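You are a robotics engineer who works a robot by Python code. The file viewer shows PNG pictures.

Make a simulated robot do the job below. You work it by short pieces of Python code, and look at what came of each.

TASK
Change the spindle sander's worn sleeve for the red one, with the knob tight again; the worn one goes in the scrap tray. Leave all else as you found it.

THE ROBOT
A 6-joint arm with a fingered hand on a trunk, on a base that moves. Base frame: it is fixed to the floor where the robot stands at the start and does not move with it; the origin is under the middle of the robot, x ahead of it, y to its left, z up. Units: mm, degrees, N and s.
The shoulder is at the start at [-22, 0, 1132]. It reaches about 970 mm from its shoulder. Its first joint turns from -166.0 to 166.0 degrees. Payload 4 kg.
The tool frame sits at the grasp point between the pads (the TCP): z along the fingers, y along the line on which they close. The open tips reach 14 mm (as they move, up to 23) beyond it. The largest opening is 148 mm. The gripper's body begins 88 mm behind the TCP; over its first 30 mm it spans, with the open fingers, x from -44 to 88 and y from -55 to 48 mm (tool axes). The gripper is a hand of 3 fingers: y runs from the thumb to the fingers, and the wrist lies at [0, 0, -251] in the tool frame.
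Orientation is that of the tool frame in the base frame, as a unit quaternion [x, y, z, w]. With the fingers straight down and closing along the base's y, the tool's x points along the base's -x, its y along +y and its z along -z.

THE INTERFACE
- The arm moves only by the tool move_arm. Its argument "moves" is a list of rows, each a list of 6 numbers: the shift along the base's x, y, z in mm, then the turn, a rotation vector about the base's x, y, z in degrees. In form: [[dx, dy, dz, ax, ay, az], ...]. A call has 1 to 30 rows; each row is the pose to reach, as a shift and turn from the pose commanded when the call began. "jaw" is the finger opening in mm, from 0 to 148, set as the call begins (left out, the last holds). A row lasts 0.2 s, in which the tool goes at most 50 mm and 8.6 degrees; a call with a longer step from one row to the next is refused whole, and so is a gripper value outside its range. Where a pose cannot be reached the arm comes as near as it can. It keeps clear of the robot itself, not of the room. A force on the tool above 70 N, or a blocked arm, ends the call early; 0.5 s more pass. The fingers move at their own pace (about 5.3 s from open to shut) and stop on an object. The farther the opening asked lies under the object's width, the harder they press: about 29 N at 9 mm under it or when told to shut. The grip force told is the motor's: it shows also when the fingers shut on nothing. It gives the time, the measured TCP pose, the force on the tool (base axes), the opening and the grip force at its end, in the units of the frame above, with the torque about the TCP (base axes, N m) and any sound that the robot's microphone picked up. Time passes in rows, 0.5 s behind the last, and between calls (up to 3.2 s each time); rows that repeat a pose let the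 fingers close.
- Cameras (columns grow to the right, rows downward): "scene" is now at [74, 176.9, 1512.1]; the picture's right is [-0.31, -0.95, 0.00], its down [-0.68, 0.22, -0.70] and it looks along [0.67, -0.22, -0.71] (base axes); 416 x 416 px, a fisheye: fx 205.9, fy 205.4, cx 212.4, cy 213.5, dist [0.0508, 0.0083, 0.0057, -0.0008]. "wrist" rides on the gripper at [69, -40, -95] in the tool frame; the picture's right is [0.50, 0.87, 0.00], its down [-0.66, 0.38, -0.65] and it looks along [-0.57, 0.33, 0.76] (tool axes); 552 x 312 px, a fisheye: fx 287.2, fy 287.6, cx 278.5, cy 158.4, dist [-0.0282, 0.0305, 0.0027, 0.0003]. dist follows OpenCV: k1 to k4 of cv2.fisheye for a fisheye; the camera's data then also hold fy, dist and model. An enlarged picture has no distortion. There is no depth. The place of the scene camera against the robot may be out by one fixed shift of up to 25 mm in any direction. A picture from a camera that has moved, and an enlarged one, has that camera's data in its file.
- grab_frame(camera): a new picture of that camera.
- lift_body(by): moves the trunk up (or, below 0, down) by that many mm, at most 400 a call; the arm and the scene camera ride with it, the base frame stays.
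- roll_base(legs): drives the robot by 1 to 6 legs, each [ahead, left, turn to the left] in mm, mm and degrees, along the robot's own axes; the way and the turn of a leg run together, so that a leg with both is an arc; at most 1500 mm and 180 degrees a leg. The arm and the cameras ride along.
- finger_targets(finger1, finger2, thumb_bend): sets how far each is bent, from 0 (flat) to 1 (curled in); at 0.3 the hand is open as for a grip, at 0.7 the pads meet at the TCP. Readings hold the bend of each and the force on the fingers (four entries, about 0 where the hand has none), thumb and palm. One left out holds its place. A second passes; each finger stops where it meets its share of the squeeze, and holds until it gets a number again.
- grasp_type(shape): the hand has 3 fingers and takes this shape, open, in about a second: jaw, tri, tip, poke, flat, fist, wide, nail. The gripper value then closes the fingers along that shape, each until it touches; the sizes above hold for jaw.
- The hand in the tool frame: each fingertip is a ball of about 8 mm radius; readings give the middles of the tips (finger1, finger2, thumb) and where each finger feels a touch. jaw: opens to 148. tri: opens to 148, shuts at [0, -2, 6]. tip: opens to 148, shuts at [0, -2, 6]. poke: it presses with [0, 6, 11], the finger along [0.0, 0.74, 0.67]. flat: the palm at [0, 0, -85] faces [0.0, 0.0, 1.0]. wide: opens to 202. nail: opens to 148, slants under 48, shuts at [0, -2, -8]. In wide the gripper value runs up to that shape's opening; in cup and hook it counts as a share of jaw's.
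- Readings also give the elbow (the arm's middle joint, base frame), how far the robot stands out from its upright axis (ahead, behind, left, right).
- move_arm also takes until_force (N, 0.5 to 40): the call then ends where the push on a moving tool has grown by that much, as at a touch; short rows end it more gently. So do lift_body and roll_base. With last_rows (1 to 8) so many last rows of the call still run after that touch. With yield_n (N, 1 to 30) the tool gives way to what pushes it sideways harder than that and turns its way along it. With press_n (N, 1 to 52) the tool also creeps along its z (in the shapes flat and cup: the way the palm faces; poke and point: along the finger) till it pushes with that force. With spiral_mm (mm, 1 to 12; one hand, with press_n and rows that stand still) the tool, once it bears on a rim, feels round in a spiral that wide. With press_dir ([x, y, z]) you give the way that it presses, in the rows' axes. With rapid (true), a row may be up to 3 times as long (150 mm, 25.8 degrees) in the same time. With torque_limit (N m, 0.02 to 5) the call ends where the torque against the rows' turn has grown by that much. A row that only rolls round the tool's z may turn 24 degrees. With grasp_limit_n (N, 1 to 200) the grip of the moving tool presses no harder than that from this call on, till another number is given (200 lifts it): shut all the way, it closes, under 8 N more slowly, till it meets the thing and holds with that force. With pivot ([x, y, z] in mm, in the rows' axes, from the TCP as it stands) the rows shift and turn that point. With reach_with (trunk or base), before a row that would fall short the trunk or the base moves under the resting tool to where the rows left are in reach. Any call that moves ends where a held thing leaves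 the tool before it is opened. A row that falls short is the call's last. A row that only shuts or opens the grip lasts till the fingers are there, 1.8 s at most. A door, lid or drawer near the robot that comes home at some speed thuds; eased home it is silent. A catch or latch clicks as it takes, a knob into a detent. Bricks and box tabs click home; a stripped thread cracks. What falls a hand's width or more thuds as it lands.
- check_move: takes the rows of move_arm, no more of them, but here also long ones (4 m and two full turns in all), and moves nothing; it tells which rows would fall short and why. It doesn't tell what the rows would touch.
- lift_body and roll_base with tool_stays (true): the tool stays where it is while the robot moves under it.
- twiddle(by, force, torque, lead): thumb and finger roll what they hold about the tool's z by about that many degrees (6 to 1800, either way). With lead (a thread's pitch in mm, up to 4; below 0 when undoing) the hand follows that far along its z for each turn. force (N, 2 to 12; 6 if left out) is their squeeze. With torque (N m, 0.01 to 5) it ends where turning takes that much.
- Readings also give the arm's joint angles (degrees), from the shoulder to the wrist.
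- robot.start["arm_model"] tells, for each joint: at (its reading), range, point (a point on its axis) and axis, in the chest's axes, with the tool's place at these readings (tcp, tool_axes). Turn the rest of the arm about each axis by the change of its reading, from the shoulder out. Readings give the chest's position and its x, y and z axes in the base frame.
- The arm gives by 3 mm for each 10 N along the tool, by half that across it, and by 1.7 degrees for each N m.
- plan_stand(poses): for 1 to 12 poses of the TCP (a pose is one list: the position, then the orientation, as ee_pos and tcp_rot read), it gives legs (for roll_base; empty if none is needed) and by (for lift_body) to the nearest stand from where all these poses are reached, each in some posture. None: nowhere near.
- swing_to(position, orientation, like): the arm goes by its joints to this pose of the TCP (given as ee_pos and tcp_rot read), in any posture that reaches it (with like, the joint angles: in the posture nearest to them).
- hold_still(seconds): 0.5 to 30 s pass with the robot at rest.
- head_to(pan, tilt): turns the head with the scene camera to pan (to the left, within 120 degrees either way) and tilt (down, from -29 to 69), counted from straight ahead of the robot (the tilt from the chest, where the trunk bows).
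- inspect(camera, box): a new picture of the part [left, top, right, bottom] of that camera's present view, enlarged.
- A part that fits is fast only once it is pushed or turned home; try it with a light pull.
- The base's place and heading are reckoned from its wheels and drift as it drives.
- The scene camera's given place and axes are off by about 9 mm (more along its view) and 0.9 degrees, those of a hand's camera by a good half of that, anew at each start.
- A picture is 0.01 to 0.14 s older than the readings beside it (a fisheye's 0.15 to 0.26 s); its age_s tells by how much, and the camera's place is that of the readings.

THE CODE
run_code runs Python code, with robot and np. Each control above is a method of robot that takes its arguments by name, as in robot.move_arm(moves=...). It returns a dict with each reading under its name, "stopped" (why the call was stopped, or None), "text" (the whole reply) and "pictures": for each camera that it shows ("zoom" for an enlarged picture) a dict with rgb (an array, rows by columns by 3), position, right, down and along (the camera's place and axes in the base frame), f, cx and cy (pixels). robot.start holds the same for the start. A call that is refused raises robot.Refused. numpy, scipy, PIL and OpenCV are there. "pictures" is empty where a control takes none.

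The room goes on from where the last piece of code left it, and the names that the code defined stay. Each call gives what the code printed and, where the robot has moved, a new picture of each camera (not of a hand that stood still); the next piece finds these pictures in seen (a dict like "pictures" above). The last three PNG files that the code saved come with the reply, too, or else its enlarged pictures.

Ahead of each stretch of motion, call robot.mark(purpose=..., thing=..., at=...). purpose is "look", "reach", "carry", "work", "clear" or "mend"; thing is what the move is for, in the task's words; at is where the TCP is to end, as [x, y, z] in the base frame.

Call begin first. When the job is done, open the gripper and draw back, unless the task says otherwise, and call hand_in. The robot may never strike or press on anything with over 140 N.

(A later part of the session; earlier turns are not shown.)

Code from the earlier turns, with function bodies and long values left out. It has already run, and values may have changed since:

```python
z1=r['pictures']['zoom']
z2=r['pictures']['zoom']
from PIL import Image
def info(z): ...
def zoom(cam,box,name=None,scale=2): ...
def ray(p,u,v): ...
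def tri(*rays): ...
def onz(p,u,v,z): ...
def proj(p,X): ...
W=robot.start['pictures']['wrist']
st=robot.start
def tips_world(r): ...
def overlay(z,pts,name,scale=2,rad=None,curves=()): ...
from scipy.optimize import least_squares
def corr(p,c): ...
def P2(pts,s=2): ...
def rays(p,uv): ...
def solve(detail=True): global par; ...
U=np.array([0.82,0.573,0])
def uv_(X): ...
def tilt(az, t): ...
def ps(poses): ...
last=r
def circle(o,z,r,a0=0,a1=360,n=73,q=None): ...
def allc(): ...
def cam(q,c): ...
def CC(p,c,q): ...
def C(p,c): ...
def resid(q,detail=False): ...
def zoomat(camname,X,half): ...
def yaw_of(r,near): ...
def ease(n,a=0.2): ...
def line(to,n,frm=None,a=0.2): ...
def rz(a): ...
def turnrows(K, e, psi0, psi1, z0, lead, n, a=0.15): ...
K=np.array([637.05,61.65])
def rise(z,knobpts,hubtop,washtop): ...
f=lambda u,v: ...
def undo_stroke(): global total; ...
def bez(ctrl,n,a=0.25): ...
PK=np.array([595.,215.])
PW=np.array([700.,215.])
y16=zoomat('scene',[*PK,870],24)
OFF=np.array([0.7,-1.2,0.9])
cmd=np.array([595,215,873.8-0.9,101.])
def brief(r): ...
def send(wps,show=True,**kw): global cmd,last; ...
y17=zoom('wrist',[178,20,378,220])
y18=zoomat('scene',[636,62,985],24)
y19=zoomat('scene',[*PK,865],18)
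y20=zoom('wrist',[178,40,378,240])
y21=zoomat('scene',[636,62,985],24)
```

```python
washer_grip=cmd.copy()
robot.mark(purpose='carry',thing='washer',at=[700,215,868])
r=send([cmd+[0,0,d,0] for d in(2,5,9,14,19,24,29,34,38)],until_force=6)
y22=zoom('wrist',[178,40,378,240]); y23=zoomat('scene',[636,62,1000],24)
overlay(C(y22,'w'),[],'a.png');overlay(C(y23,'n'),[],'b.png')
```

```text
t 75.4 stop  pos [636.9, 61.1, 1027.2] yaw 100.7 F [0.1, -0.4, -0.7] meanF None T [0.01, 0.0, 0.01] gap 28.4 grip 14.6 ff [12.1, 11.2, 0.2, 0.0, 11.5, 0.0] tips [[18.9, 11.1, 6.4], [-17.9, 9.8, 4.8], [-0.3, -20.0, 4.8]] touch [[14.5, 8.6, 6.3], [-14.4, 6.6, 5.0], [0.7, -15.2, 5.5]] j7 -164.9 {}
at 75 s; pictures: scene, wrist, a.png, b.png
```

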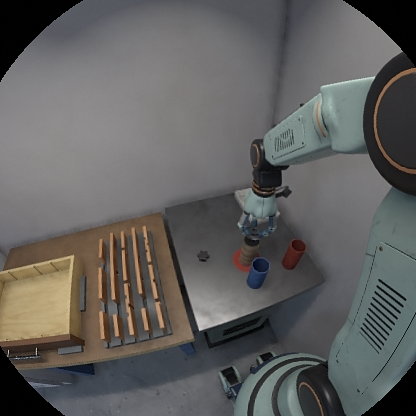

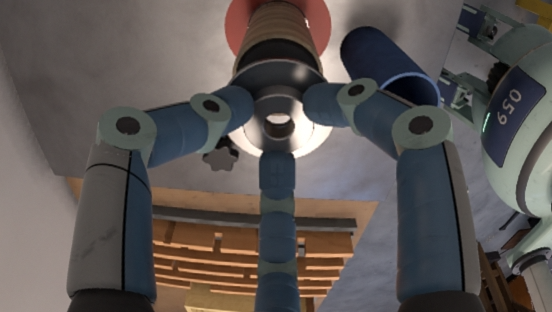

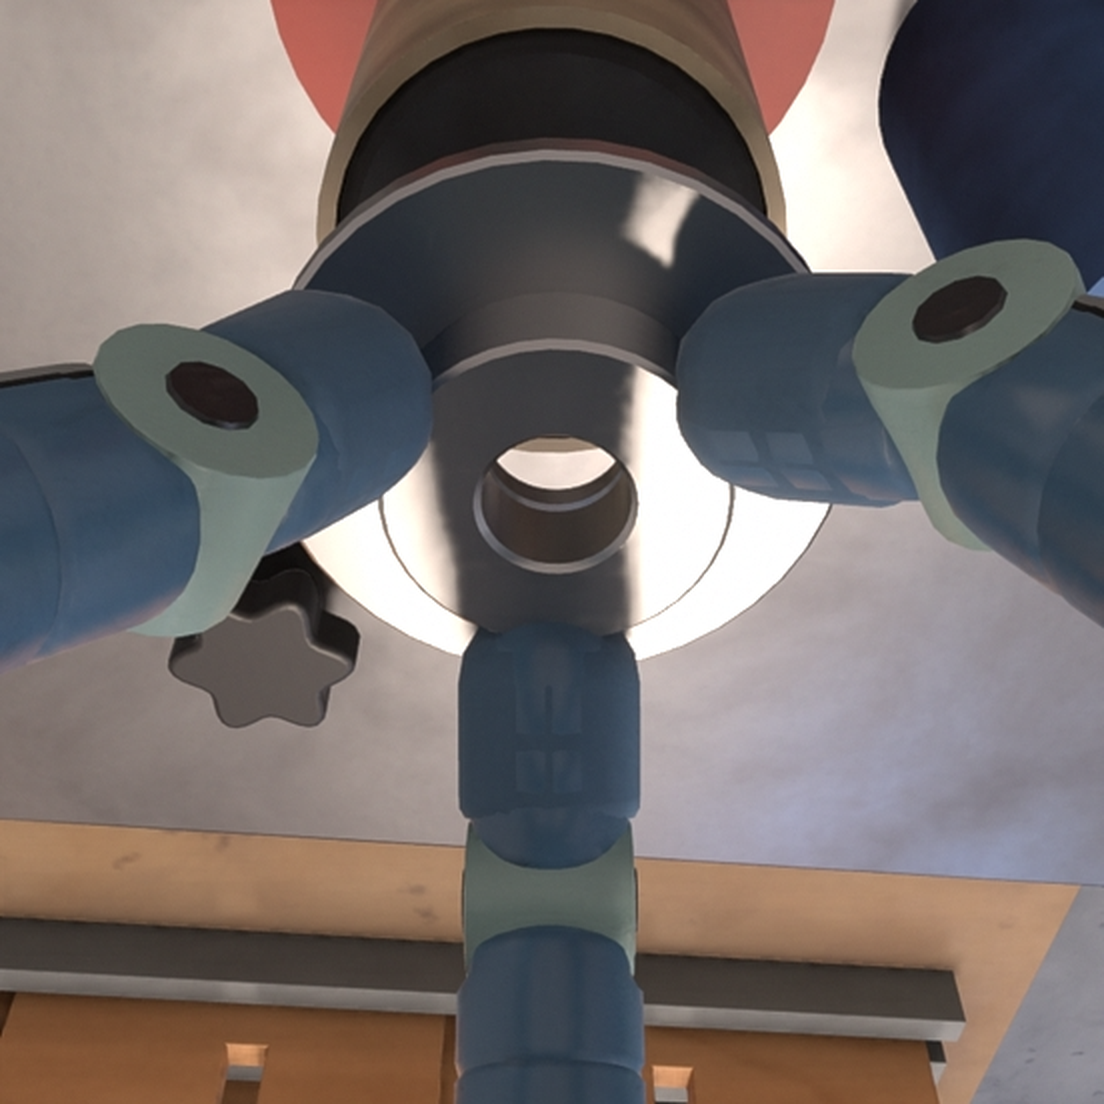

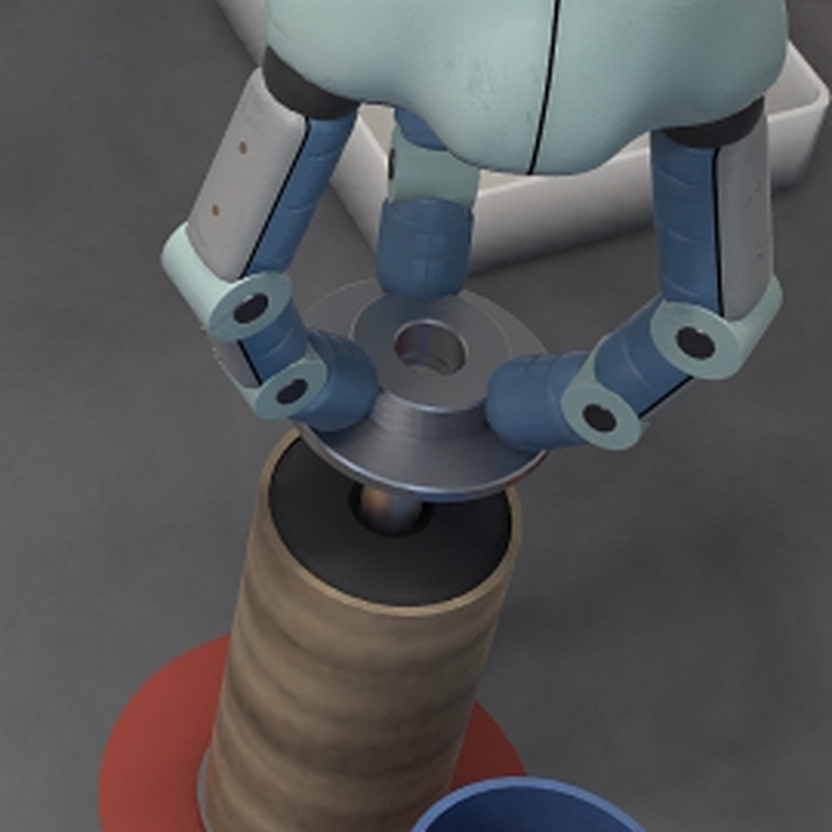

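```python
r=send(bez([cmd,[*PW,1040,101],[*PW,1000,101],[*PW,878,101]],12))
r=send([cmd-[0,0,d,0] for d in np.arange(2,19,2)],until_force=3)
print(cmd)
y24=zoom('wrist',[178,40,378,240]); overlay(y24,[],'a.png',scale=1)
```

```text
t 78.1 stop  pos [700.0, 213.6, 878.5] yaw 100.7 F [-0.1, 0.6, -1.9] meanF None T [-0.01, 0.0, 0.01] gap 28.3 grip 13.9 ff [12.0, 11.2, 0.1, 0.0, 11.4, 0.1] tips [[18.9, 11.1, 6.4], [-17.9, 9.8, 4.8], [-0.3, -20.0, 4.8]] touch [[13.9, 8.7, 6.5], [-14.4, 6.2, 4.7], [1.6, -15.3, 6.2]] j7 -152.6 {}
t 80.1 stop stopped in row 7: the force on the tool changed by as much as was aske pos [699.8, 214.9, 868.2] yaw 100.7 F [-0.7, -0.6, 0.6] meanF None T [-0.01, -0.02, 0.0] gap 27.8 grip 14.1 ff [13.2, 11.0, 0.0, 0.0, 12.2, 0.0] tips [[18.4, 11.4, 4.5], [-17.9, 9.8, 4.8], [-0.3, -20.0, 4.8]] touch [[13.6, 9.3, 6.0], [-14.8, 6.6, 4.4], [0.9, -15.2, 5.1]] j7 -152.6 {}
[700.         215.         867.30612245 101.        ]
at 80 s; pictures: scene, wrist, a.png
```

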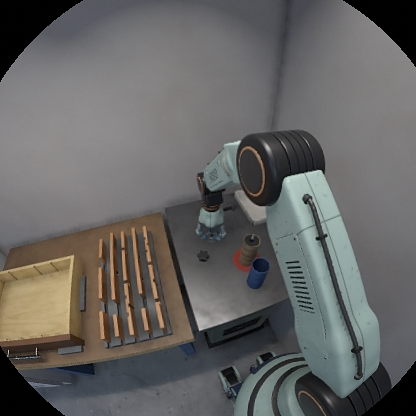

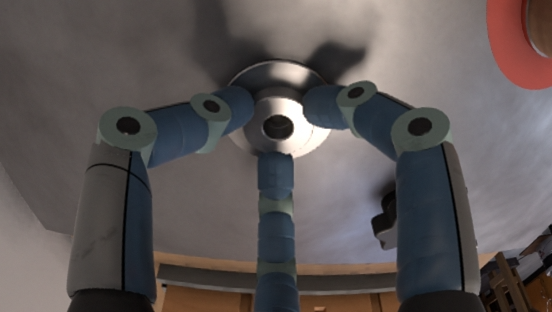

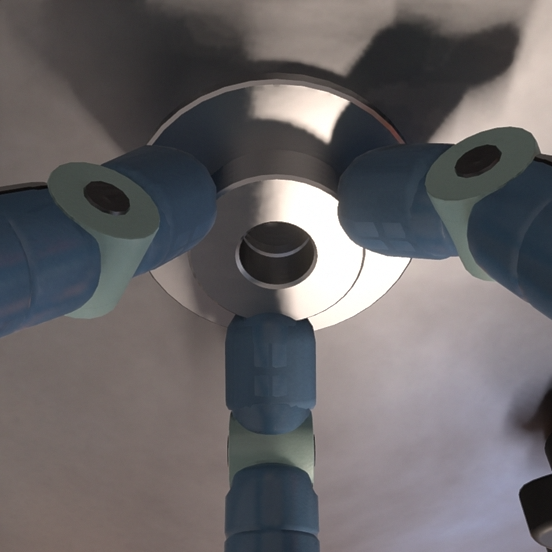

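```python
washer_put=cmd.copy()
robot.mark(purpose='clear',thing='washer',at=[700,215,900])
send([cmd],jaw=38,show=False)
robot.mark(purpose='reach',thing='worn sleeve',at=[637,61,950])
r=send(bez([cmd,[*PW,1060,101],[*K,1090,101],[*K,1040,101],[*K,985,101]],12),jaw=72)
y25=zoom('wrist',[178,20,378,220]); y26=zoomat('scene',[636,62,975],24); y27=zoomat('scene',[*PW,860],18)
overlay(C(y25,'w'),[],'a.png',curves=[circle('s',968.5,'rs')]);overlay(C(y26,'n'),[],'b.png');overlay(y27,[],'c.png',scale=1)
```

```text
t 83.7 stop  pos [637.2, 57.1, 986.8] yaw 100.7 F [0.3, -0.2, 0.0] meanF None T [0.0, 0.01, -0.05] gap 72.1 grip 0.1 ff [0.0, 0.0, 0.0, 0.0, 0.0, 0.0] tips [[38.6, 23.0, 6.5], [-37.6, 22.5, 5.9], [0.1, -44.1, 6.1]] touch None j7 -165.4 {}
at 84 s; pictures: scene, wrist, a.png, b.png, c.png
```

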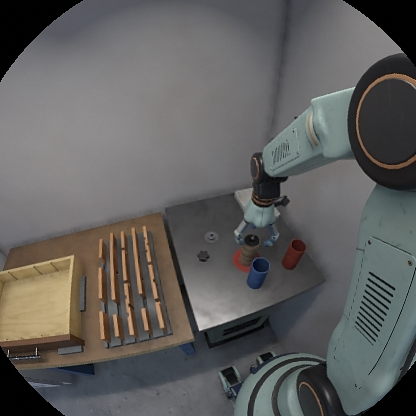

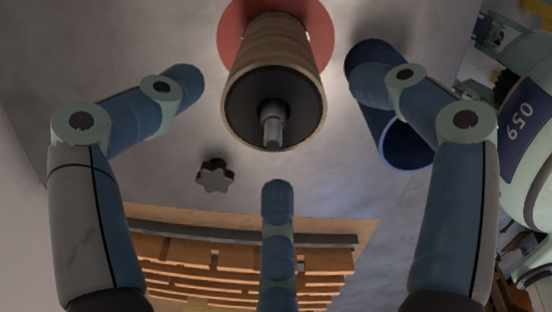

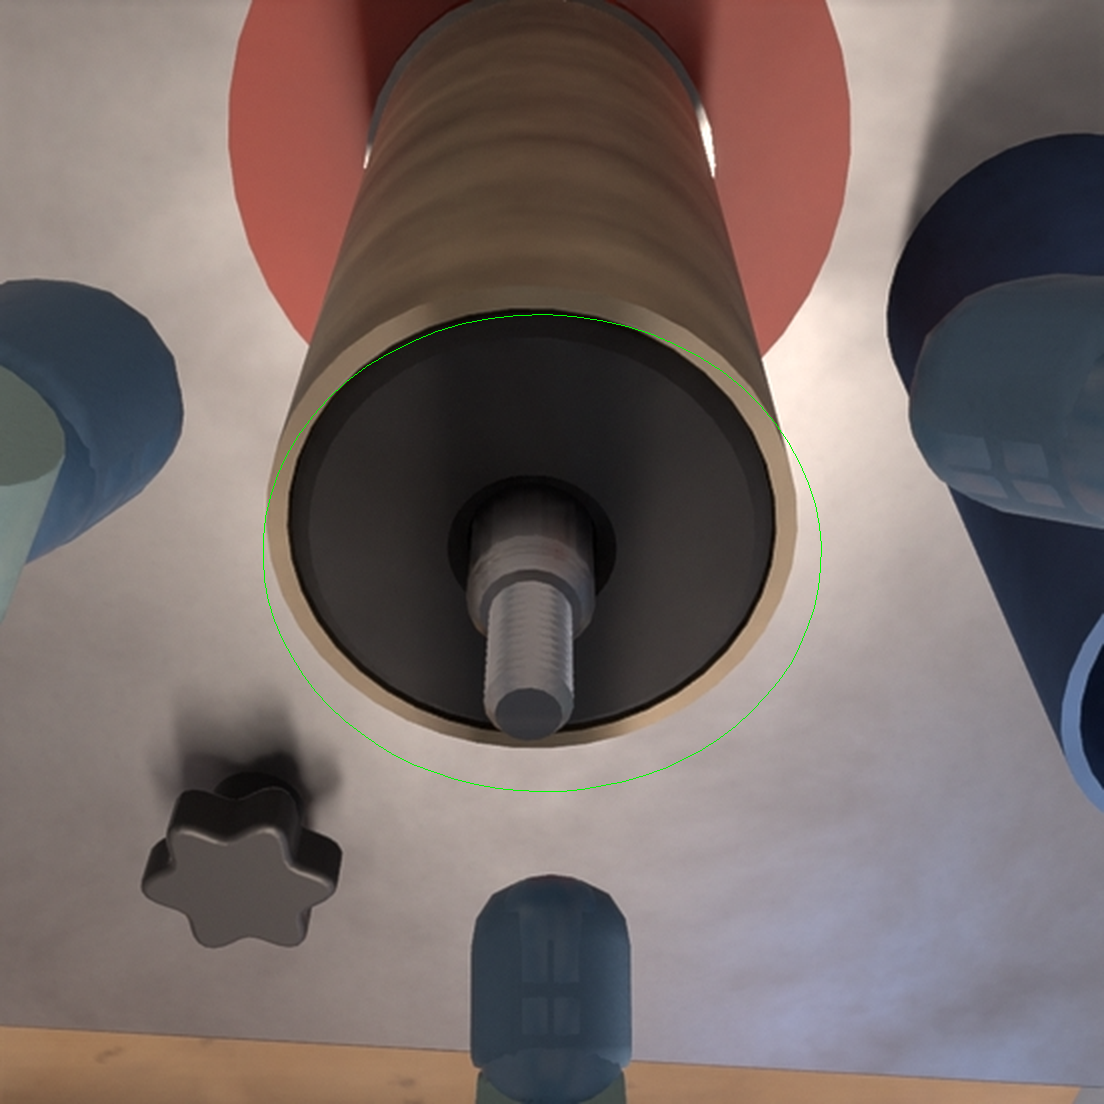

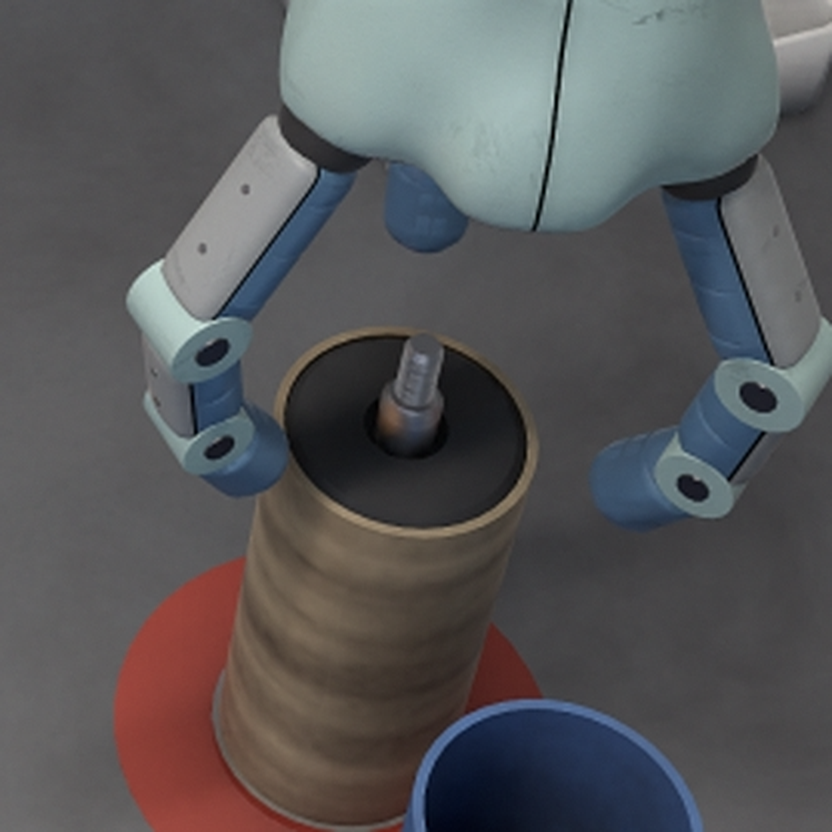

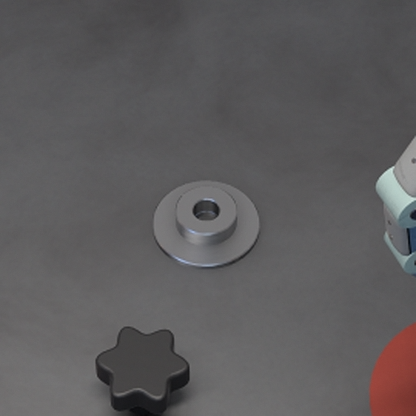

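```python
r=send(line([K[0],K[1]+0.3,950,101],5,a=0.3),jaw=62)
r=send([cmd]*2,jaw=42,grasp_limit_n=10)
y28=zoom('wrist',[158,60,398,300]); y29=zoomat('scene',[636,62,940],30)
overlay(y28,[],'a.png');overlay(y29,[],'b.png')
```

```text
t 85.0 stop  pos [637.7, 60.4, 952.6] yaw 100.7 F [-0.4, 0.1, 0.2] meanF None T [0.01, 0.02, 0.0] gap 61.4 grip 0.0 ff [0.0, 0.0, 0.1, 0.0, 0.1, 0.0] tips [[32.8, 18.6, 5.1], [-33.5, 19.3, 6.6], [0.1, -39.1, 6.1]] touch None j7 -165.2 {}
t 86.3 stop  pos [638.0, 60.6, 952.7] yaw 100.7 F [0.6, 1.1, -0.6] meanF [0.12, 0.36, -0.21] T [0.04, -0.01, 0.01] gap 49.3 grip 9.8 ff [8.0, 9.1, 0.1, 0.0, 9.6, 0.1] tips [[27.8, 16.1, 6.4], [-26.7, 17.3, 5.6], [-0.4, -33.5, 5.7]] touch [[23.4, 12.9, 5.6], [-23.0, 14.0, 6.5], [-1.4, -29.2, 6.8]] j7 -165.1 {}
at 86 s; pictures: scene, wrist, a.png, b.png
```

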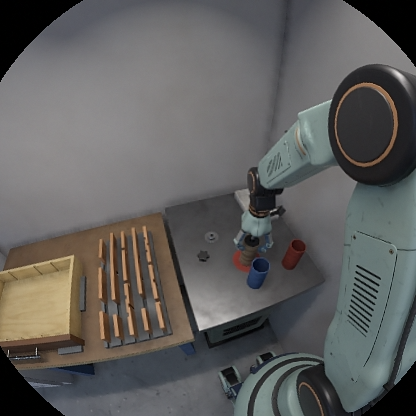

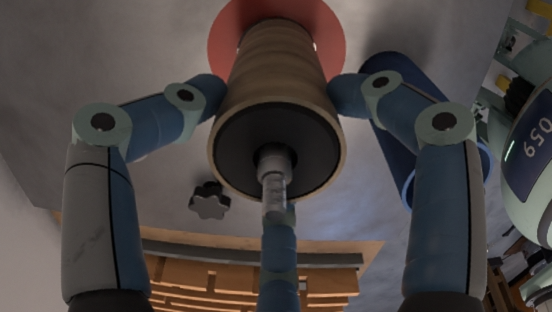

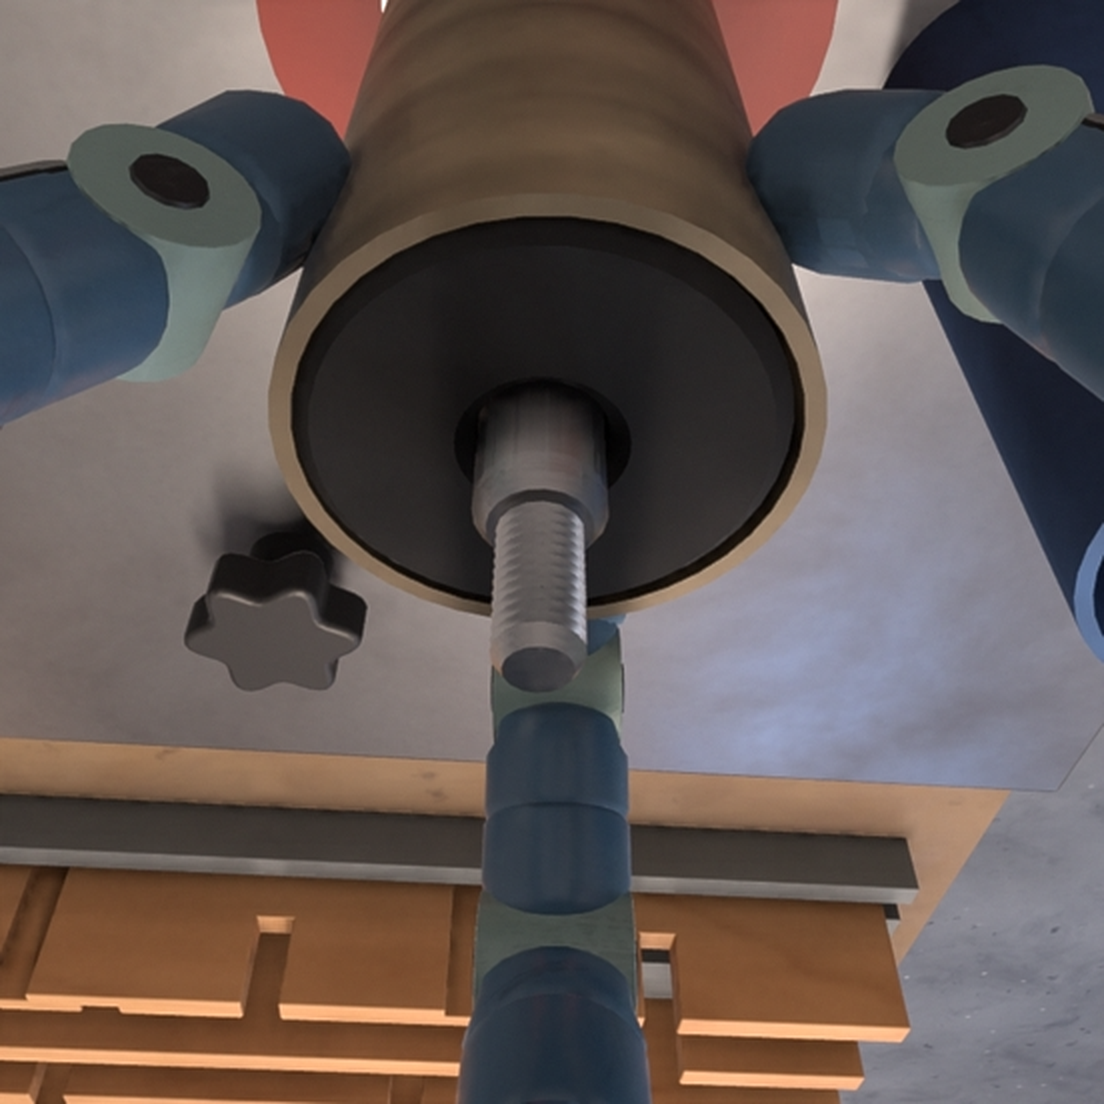

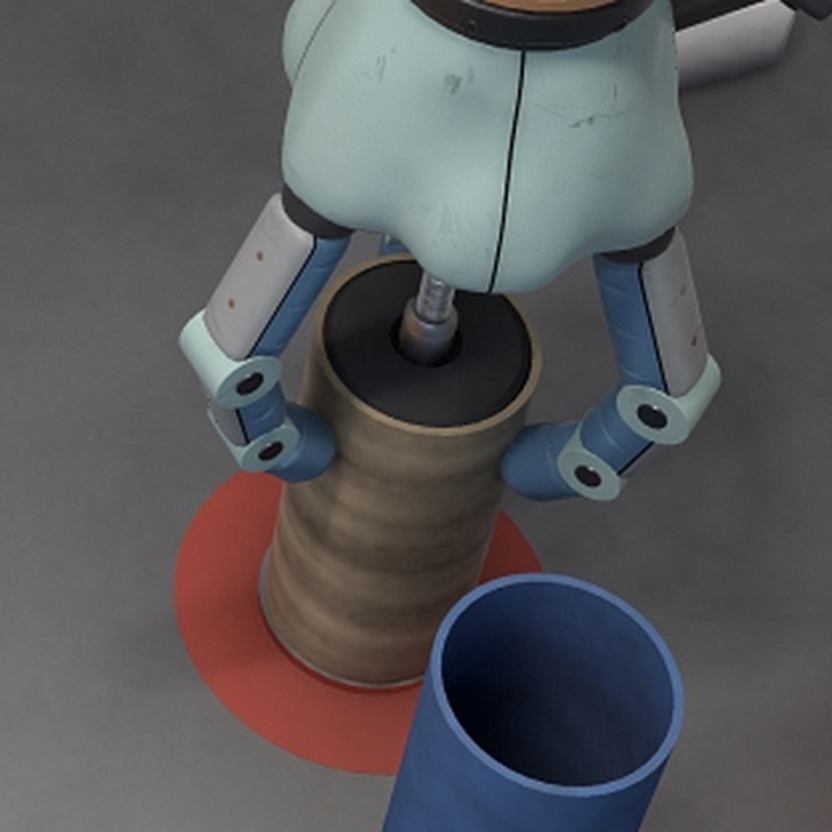

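```python
robot.mark(purpose='work',thing='worn sleeve',at=[637,62,1105])
r=send([cmd+[0,0,d,0] for d in(2,6,11,16,21,26)],until_force=12)
y30=zoom('wrist',[158,60,398,300]); y31=zoomat('scene',[636,62,940],30); y32=zoomat('scene',[912,70,870],32)
overlay(y30,[],'a.png',scale=1);overlay(y31,[],'b.png');overlay(y32,[],'c.png')
```

```text
t 87.9 stop  pos [637.2, 60.8, 978.4] yaw 100.7 F [1.2, -0.1, -0.3] meanF None T [0.01, -0.03, -0.01] gap 49.3 grip 10.6 ff [7.9, 9.9, 0.1, 0.1, 10.7, 0.0] tips [[26.8, 17.9, 5.3], [-28.3, 16.0, 7.3], [-0.4, -33.5, 5.7]] touch [[23.5, 13.5, 4.9], [-24.3, 12.5, 5.0], [-0.5, -27.4, 6.0]] j7 -164.9 {}
at 88 s; pictures: scene, wrist, a.png, b.png, c.png
```

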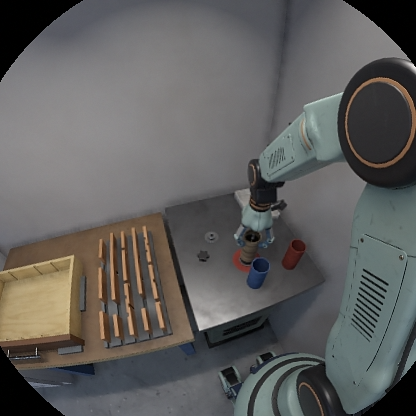

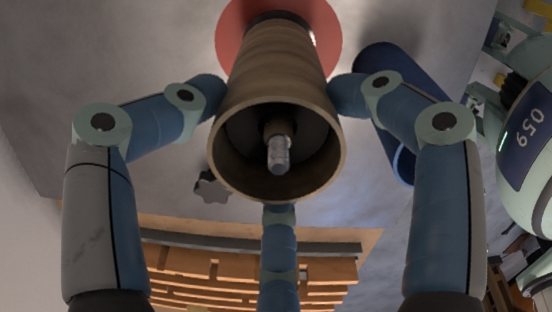

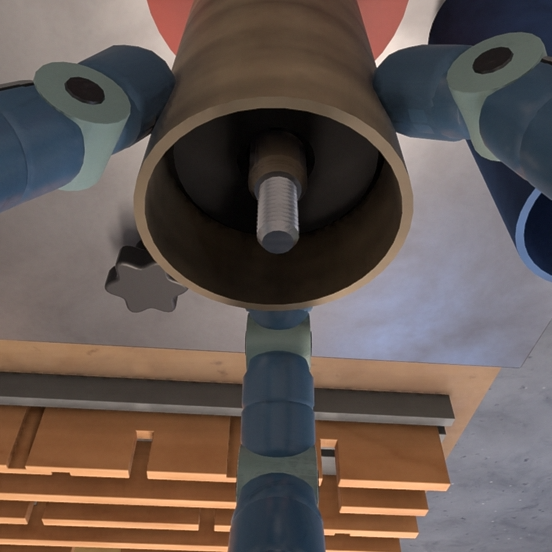

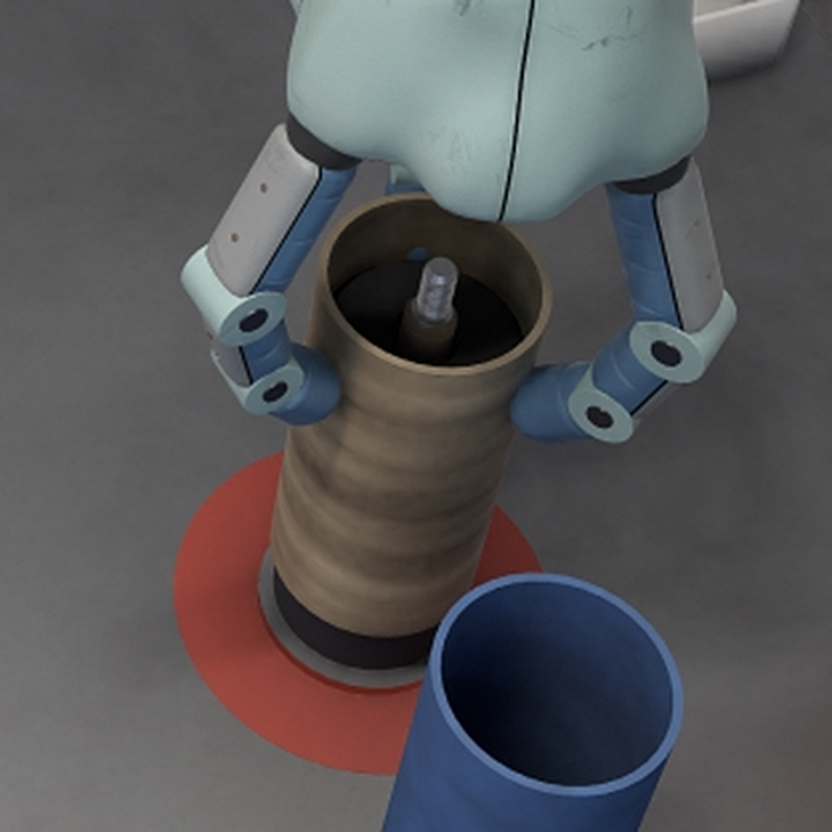

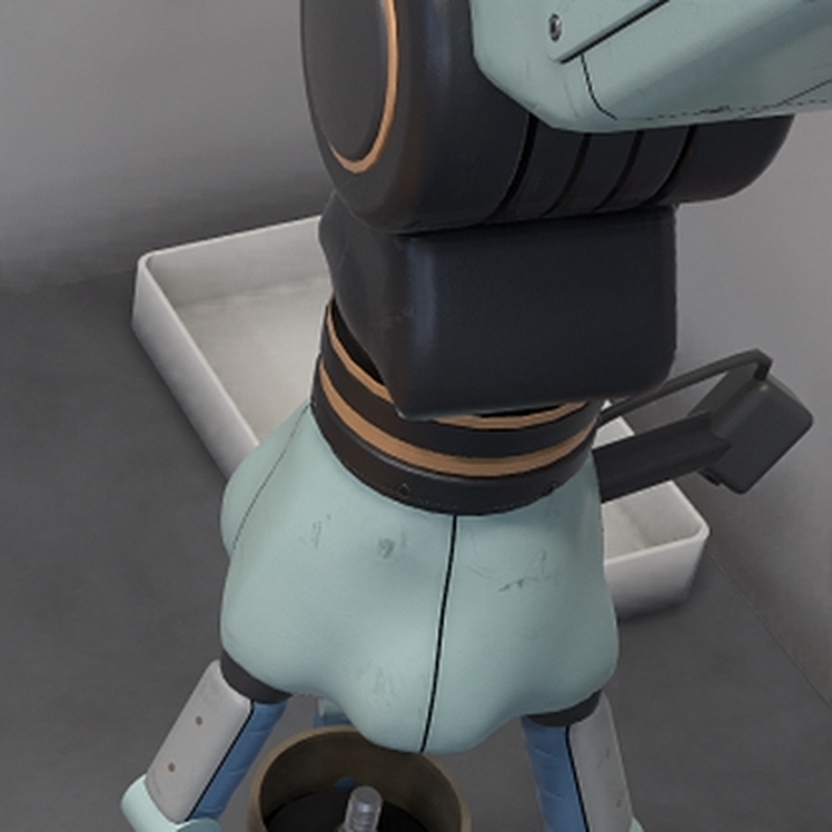

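```python
a=onz(C(y32,'n'),*P2((142,256)),882);b=onz(C(y32,'n'),*P2((708,535)),882);print(a,b,(a+b)/2,uv_(a),uv_(b))
for n,p,q in(('nl',(138,131),(263,386)),('nr',(199,83),(105,393)),('fr',(96,37),(155,520))):
    print(n,tri(ray(C(z1,'s'),*p),ray(C(z2,'w'),*q)))
def chk(ws): return robot.check_move(moves=[[float(x) for x in [*(np.array(w[:3])-cmd[:3]),0,0,w[3]-cmd[3]]] for w in ws])['text'].split('\n')[0]
for d in(0,20,35):
    TR=((a+b)/2-d*U)[:2]
    print(TR,chk([[*K,1110,101],[*TR,1020,20],[*TR,940,20]]))
```

```text
[966.71741658 181.76334016 882.        ] [877.83196301 -33.1052803  882.        ] [922.2746898   74.32902993 882.        ] (897, 405, 882) (701, 530, 882)
nl (array([799.6,  68.5, 886.5]), [0.6, 0.6])
nr (array([876. , -34.1, 883.2]), [0.4, 0.4])
fr (array([1035. ,   78.6,  881.7]), [0.2, 0.2])
[922.2746898   74.32902993] would fall short: row 2, 3 (row 2: the arm is stretched; short by 10.0 mm and 2.0 degrees; another posture of the arm reaches the last pose; with reach_with the robot looks for a place from which the rows are in reach)
[905.8746898   62.86902993] every row is in reach
[893.5746898   54.27402993] every row is in reach
at 88 s; pictures: scene, wrist
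```

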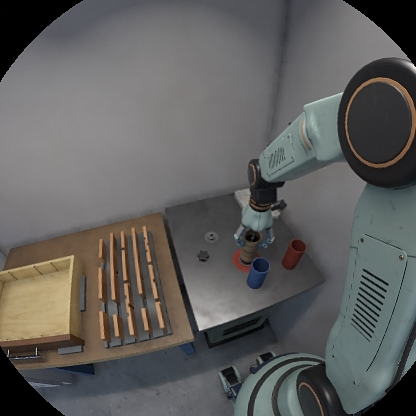

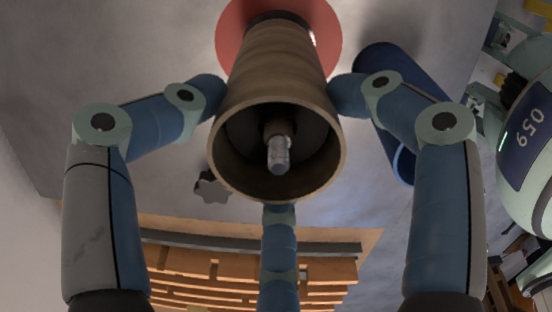

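```python
TR=np.array([886.,50.])
robot.mark(purpose='carry',thing='worn sleeve',at=[886,50,947])
up=[cmd+[0,0,d,0] for d in(5,14,26,39,52,65,78,92,108)]
P0=up[-1]
def bezs(ctrl,ss):
    P=np.array(ctrl,float); ts=np.linspace(0,1,400)
    def ev(t):
        Q=P.copy()
        while len(Q)>1: Q=Q[:-1]*(1-t)+Q[1:]*t
        return Q[0]
    X=np.array([ev(t) for t in ts]); s=np.r_[0,np.cumsum(np.linalg.norm(np.diff(X[:,:3],axis=0),axis=1))]; s/=s[-1]
    ss=np.cumsum(ss)/np.sum(ss)
    return [np.array([np.interp(q,s,X[:,k]) for k in range(4)]) for q in ss]
arc=bezs([P0,P0+[0,0,85,0],[*TR,1105,20],[*TR,1050,20],[*TR,960,20]],[18,20,24,28,32,34,34,34,34,32,28,24,20,15,9])
print(np.round(arc))
r=send(up+arc)
y33=zoomat('scene',[895,55,890],32); y34=zoom('wrist',[128,0,428,300]); overlay(y33,[],'a.png');overlay(y34,[],'b.png',scale=1)
```

```text
[[ 641.   62. 1100.  100.]
 [ 655.   61. 1113.   95.]
 [ 676.   60. 1120.   88.]
 [ 703.   59. 1122.   80.]
 [ 733.   57. 1120.   70.]
 [ 764.   56. 1113.   60.]
 [ 794.   54. 1103.   50.]
 [ 823.   53. 1089.   41.]
 [ 849.   52. 1070.   32.]
 [ 868.   51. 1047.   26.]
 [ 880.   50. 1024.   22.]
 [ 884.   50. 1001.   21.]
 [ 886.   50.  983.   20.]
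 [ 886.   50.  968.   20.]
 [ 886.   50.  960.   20.]]
Traceback (most recent call last):
  File "code37", line 16, in <module>
    r=send(up+arc)
  File "code29", line 9, in send
    r=robot.move_arm(moves=[[round(float(a),3) for a in row] for row in rows],**kw); last=r
Refused: row 14 steps farther than a row can; nothing moved
at 88 s; pictures: scene, wrist
```

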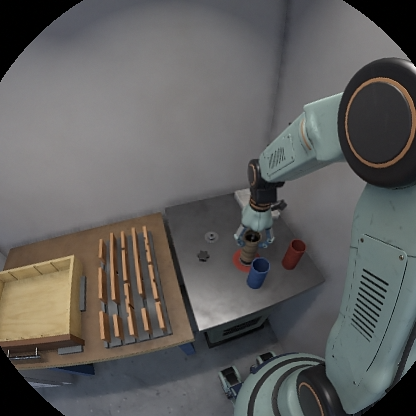

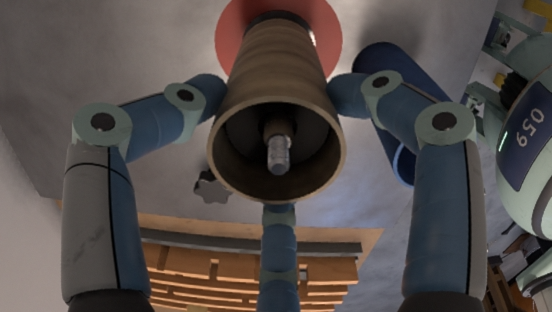

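```python
up=[cmd+[0,0,d,0] for d in(5,14,26,39,52,65,78,92,107,123)]
P0=up[-1]
def spread(ws,y0,y1,a=0.2):
    for w,s in zip(ws,ease(len(ws),a)): w[3]=y0+(y1-y0)*s
    return ws
arc=bezs([P0,P0+[0,0,75,0],[*TR,1105,20],[*TR,1050,20],[*TR,960,20]],[18,20,24,28,32,34,34,34,34,32,28,24,20,15,9])
spread(arc[:13],101,20)
r=send(up+arc)
y33=zoomat('scene',[895,55,890],32); y34=zoom('wrist',[128,0,428,300]); overlay(y33,[],'a.png');overlay(y34,[],'b.png',scale=1)
```

```text
t 93.3 stop  pos [886.5, 50.1, 959.6] yaw 19.9 F [-0.3, 0.3, 0.1] meanF None T [-0.01, 0.0, 0.01] gap 49.9 grip 9.7 ff [8.7, 9.2, 0.0, 0.0, 10.3, 0.2] tips [[28.3, 15.9, 4.8], [-27.2, 16.3, 4.2], [-0.4, -33.5, 5.7]] touch [[22.8, 13.1, 5.0], [-24.1, 12.7, 5.2], [-1.1, -28.6, 5.9]] j7 -94.7 {}
at 93 s; pictures: scene, wrist, a.png, b.png
```

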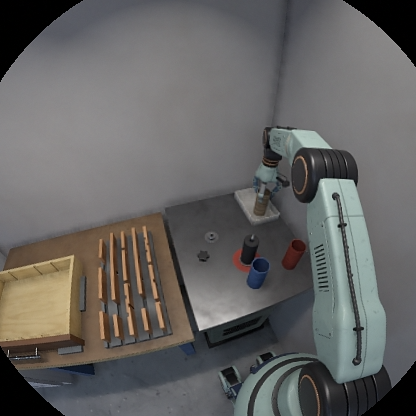

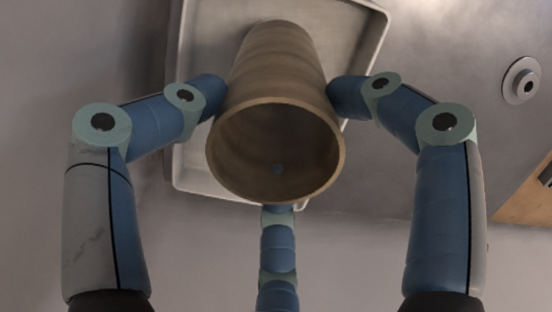

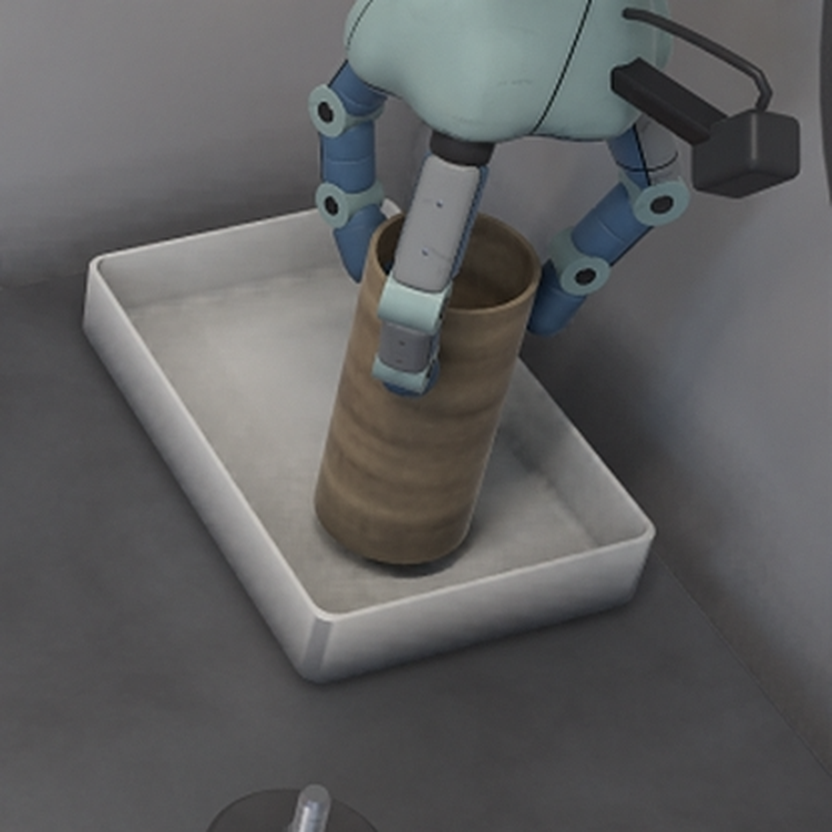

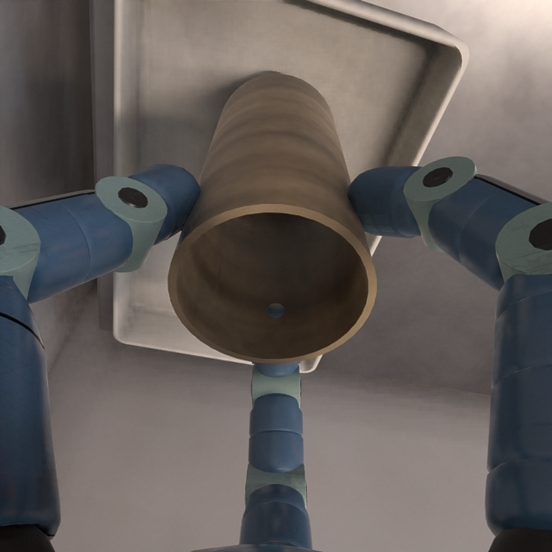

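```python
r=send([cmd-[0,0,d,0] for d in np.arange(2,23,2)],until_force=2.5); print(cmd)
if r['stopped']:
    robot.mark(purpose='clear',thing='worn sleeve',at=[886,50,1010])
    send([cmd],jaw=72)
    RD=np.array([660.3,-94.2])
    robot.mark(purpose='reach',thing='red sleeve',at=[660,-94,944])
    up=[cmd+[0,0,d,0] for d in(6,18,34)]
    arc=bezs([up[-1],up[-1]+[0,0,75,0],[*RD,1060,20],[*RD,985,20]],[18,22,28,34,36,36,36,34,28,22,16,9])
    r=send(up+arc)
    y35=zoomat('scene',[895,55,890],32); y36=zoom('wrist',[178,20,378,220]); overlay(y35,[],'a.png',scale=1);overlay(C(y36,'w'),[],'b.png',curves=allc())
```

```text
t 95.2 stop stopped in row 7: the force on the tool changed by as much as was aske pos [885.5, 49.6, 951.3] yaw 20.1 F [-0.5, -0.8, 2.0] meanF None T [-0.01, -0.03, 0.02] gap 49.8 grip 10.1 ff [7.8, 9.4, 0.1, 0.0, 10.0, 0.1] tips [[28.3, 15.9, 4.8], [-28.0, 16.3, 5.9], [-0.4, -33.5, 5.7]] touch [[22.9, 13.1, 4.8], [-24.1, 13.3, 5.6], [-1.2, -28.2, 5.6]] j7 -94.9 {}
[886.          50.         950.40816327  20.        ]
t 96.2 stop  pos [885.6, 49.6, 950.8] yaw 20.1 F [0.3, -0.2, 0.9] meanF [-0.14, 0.44, 0.4] T [-0.01, -0.01, 0.02] gap 71.5 grip 0.0 ff [0.1, 0.0, 0.0, 0.0, 0.0, 0.0] tips [[38.3, 21.9, 5.8], [-37.6, 22.2, 6.6], [-0.5, -44.3, 6.3]] touch None j7 -94.9 {}
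t 99.6 stop  pos [660.8, -93.0, 983.8] yaw 20.1 F [0.8, -0.6, 0.8] meanF None T [0.01, 0.04, 0.04] gap 71.5 grip 0.1 ff [0.0, 0.1, 0.1, 0.1, 0.1, 0.0] tips [[38.3, 21.9, 5.8], [-37.6, 22.2, 6.6], [-0.5, -44.3, 6.3]] touch None j7 -108.7 {}
at 100 s; pictures: scene, wrist, a.png, b.png
```

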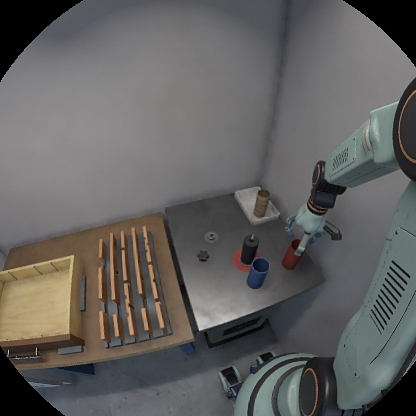

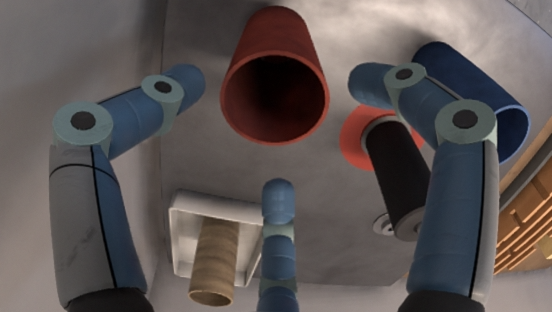

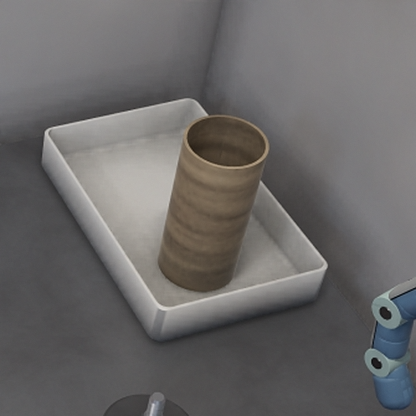

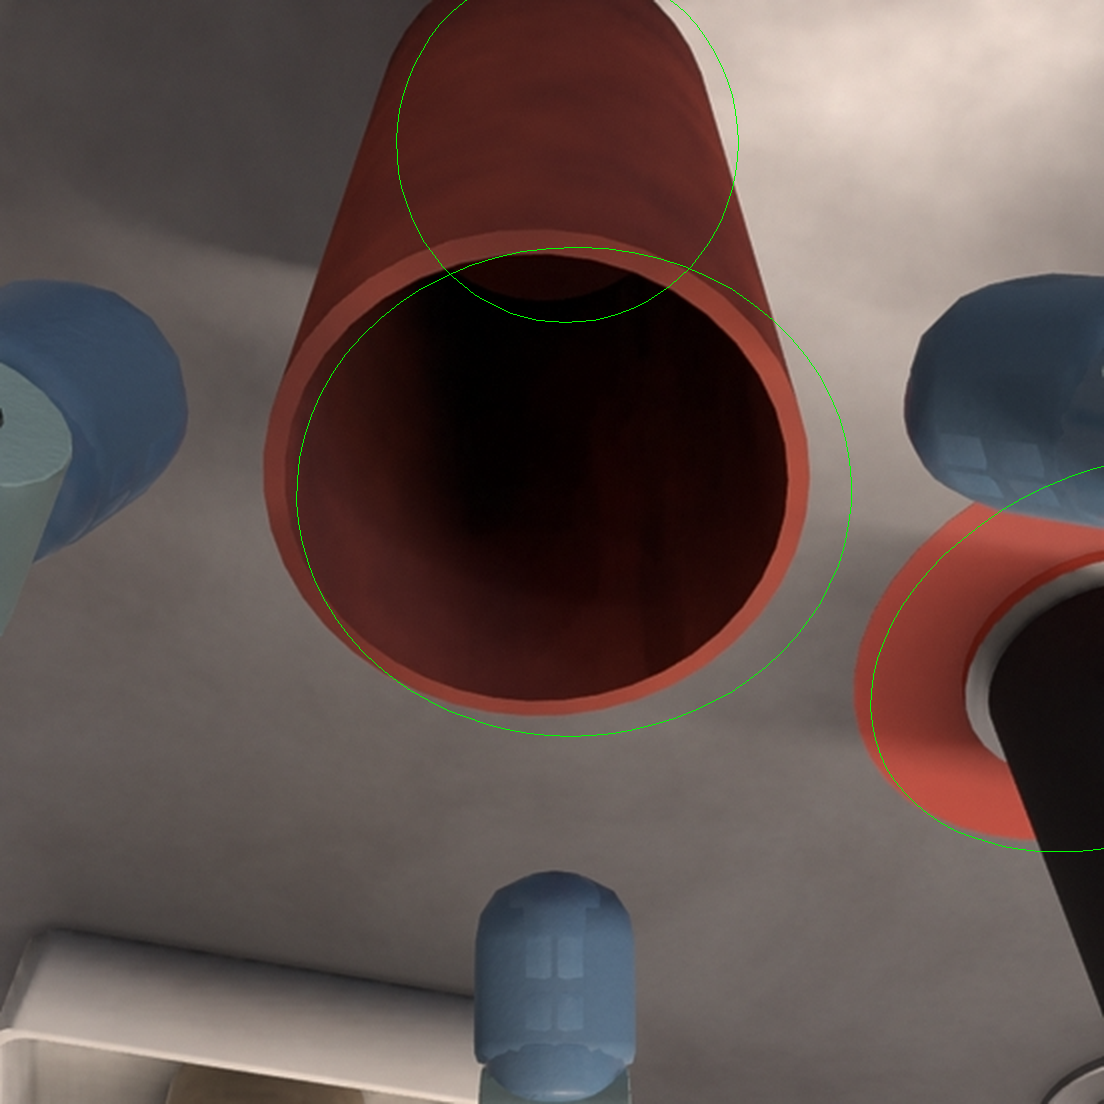

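```python
def fitc(p,pts,r,z0):
    O,D=rays(p,pts)
    def f(x):
        X=O+D*((x[2]-O[2])/D[:,2])[:,None]; return np.hypot(X[:,0]-x[0],X[:,1]-x[1])-r
    X=(O+D*((z0-O[2])/D[:,2])[:,None]).mean(0)
    s=least_squares(f,X); return s.x.round(1),s.fun.round(2)
def tcp_of(p):
    M=np.stack([p['right'],p['down'],p['along']],1); Mt=np.stack([W['right'],W['down'],W['along']],1)
    return p['position']+M@(Mt.T@(np.array(st['ee_pos'])-W['position']))
print(fitc(C(y28,'w'),P2([(268,410),(828,415),(550,194),(600,614)]),27.3,968),tcp_of(y28))
print(fitc(C(y25,'w'),P2([(265,522),(798,522),(535,286),(560,747)]),27.3,968),tcp_of(y25))
print(fitc(C(y36,'w'),P2([(263,478),(809,478),(540,229),(540,716)]),27.3,962),tcp_of(y36),cmd)
```

```text
(array([637.2,  60.3, 968.8]), array([ 0.16,  0.2 , -0.2 , -0.16])) [635.9754086   59.01073434 954.03820352]
(array([636.8,  62.4, 961.5]), array([ 0.07,  0.08, -0.08, -0.07])) [636.02710556  57.87504    986.09008946]
(array([661.1, -97.6, 960.5]), array([-0.03, -0.03,  0.04,  0.03])) [660.08996212 -94.03616451 984.51387585] [660.3 -94.2 985.   20. ]
at 100 s; pictures: none, as the robot has not moved
```

```python
r=send(line([660.3,-95.8,945,20],5,a=0.3),jaw=64)
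y37=zoom('wrist',[158,60,398,300])
r=send([cmd]*2,jaw=42,grasp_limit_n=10)
y38=zoom('wrist',[158,60,398,300]); y39=zoomat('scene',[660,-95,920],30)
Image.fromarray(np.concatenate([y28['rgb'][:400],y37['rgb'][:400],y38['rgb'][:400]],1)).save('a.png');overlay(y39,[],'b.png')
```

```text
t 100.9 stop  pos [661.0, -98.6, 947.3] yaw 20.1 F [0.1, -0.1, -0.7] meanF None T [-0.01, 0.01, -0.03] gap 63.6 grip 0.0 ff [0.0, 0.1, 0.0, 0.0, 0.1, 0.1] tips [[35.3, 19.8, 5.8], [-34.0, 20.4, 5.8], [-0.3, -40.6, 5.8]] touch None j7 -109.7 {}
t 102.1 stop  pos [660.9, -98.6, 947.4] yaw 20.1 F [-0.7, -0.6, -0.6] meanF [0.0, 0.11, 0.12] T [0.02, -0.02, 0.0] gap 50.9 grip 10.1 ff [8.5, 8.3, 0.0, 0.1, 8.0, 0.0] tips [[28.8, 17.3, 4.8], [-29.0, 16.5, 5.2], [-0.1, -31.7, 4.4]] touch [[23.6, 14.2, 5.1], [-23.3, 13.9, 5.8], [-0.7, -25.8, 5.3]] j7 -109.7 {}
at 102 s; pictures: scene, wrist, a.png, b.png
```

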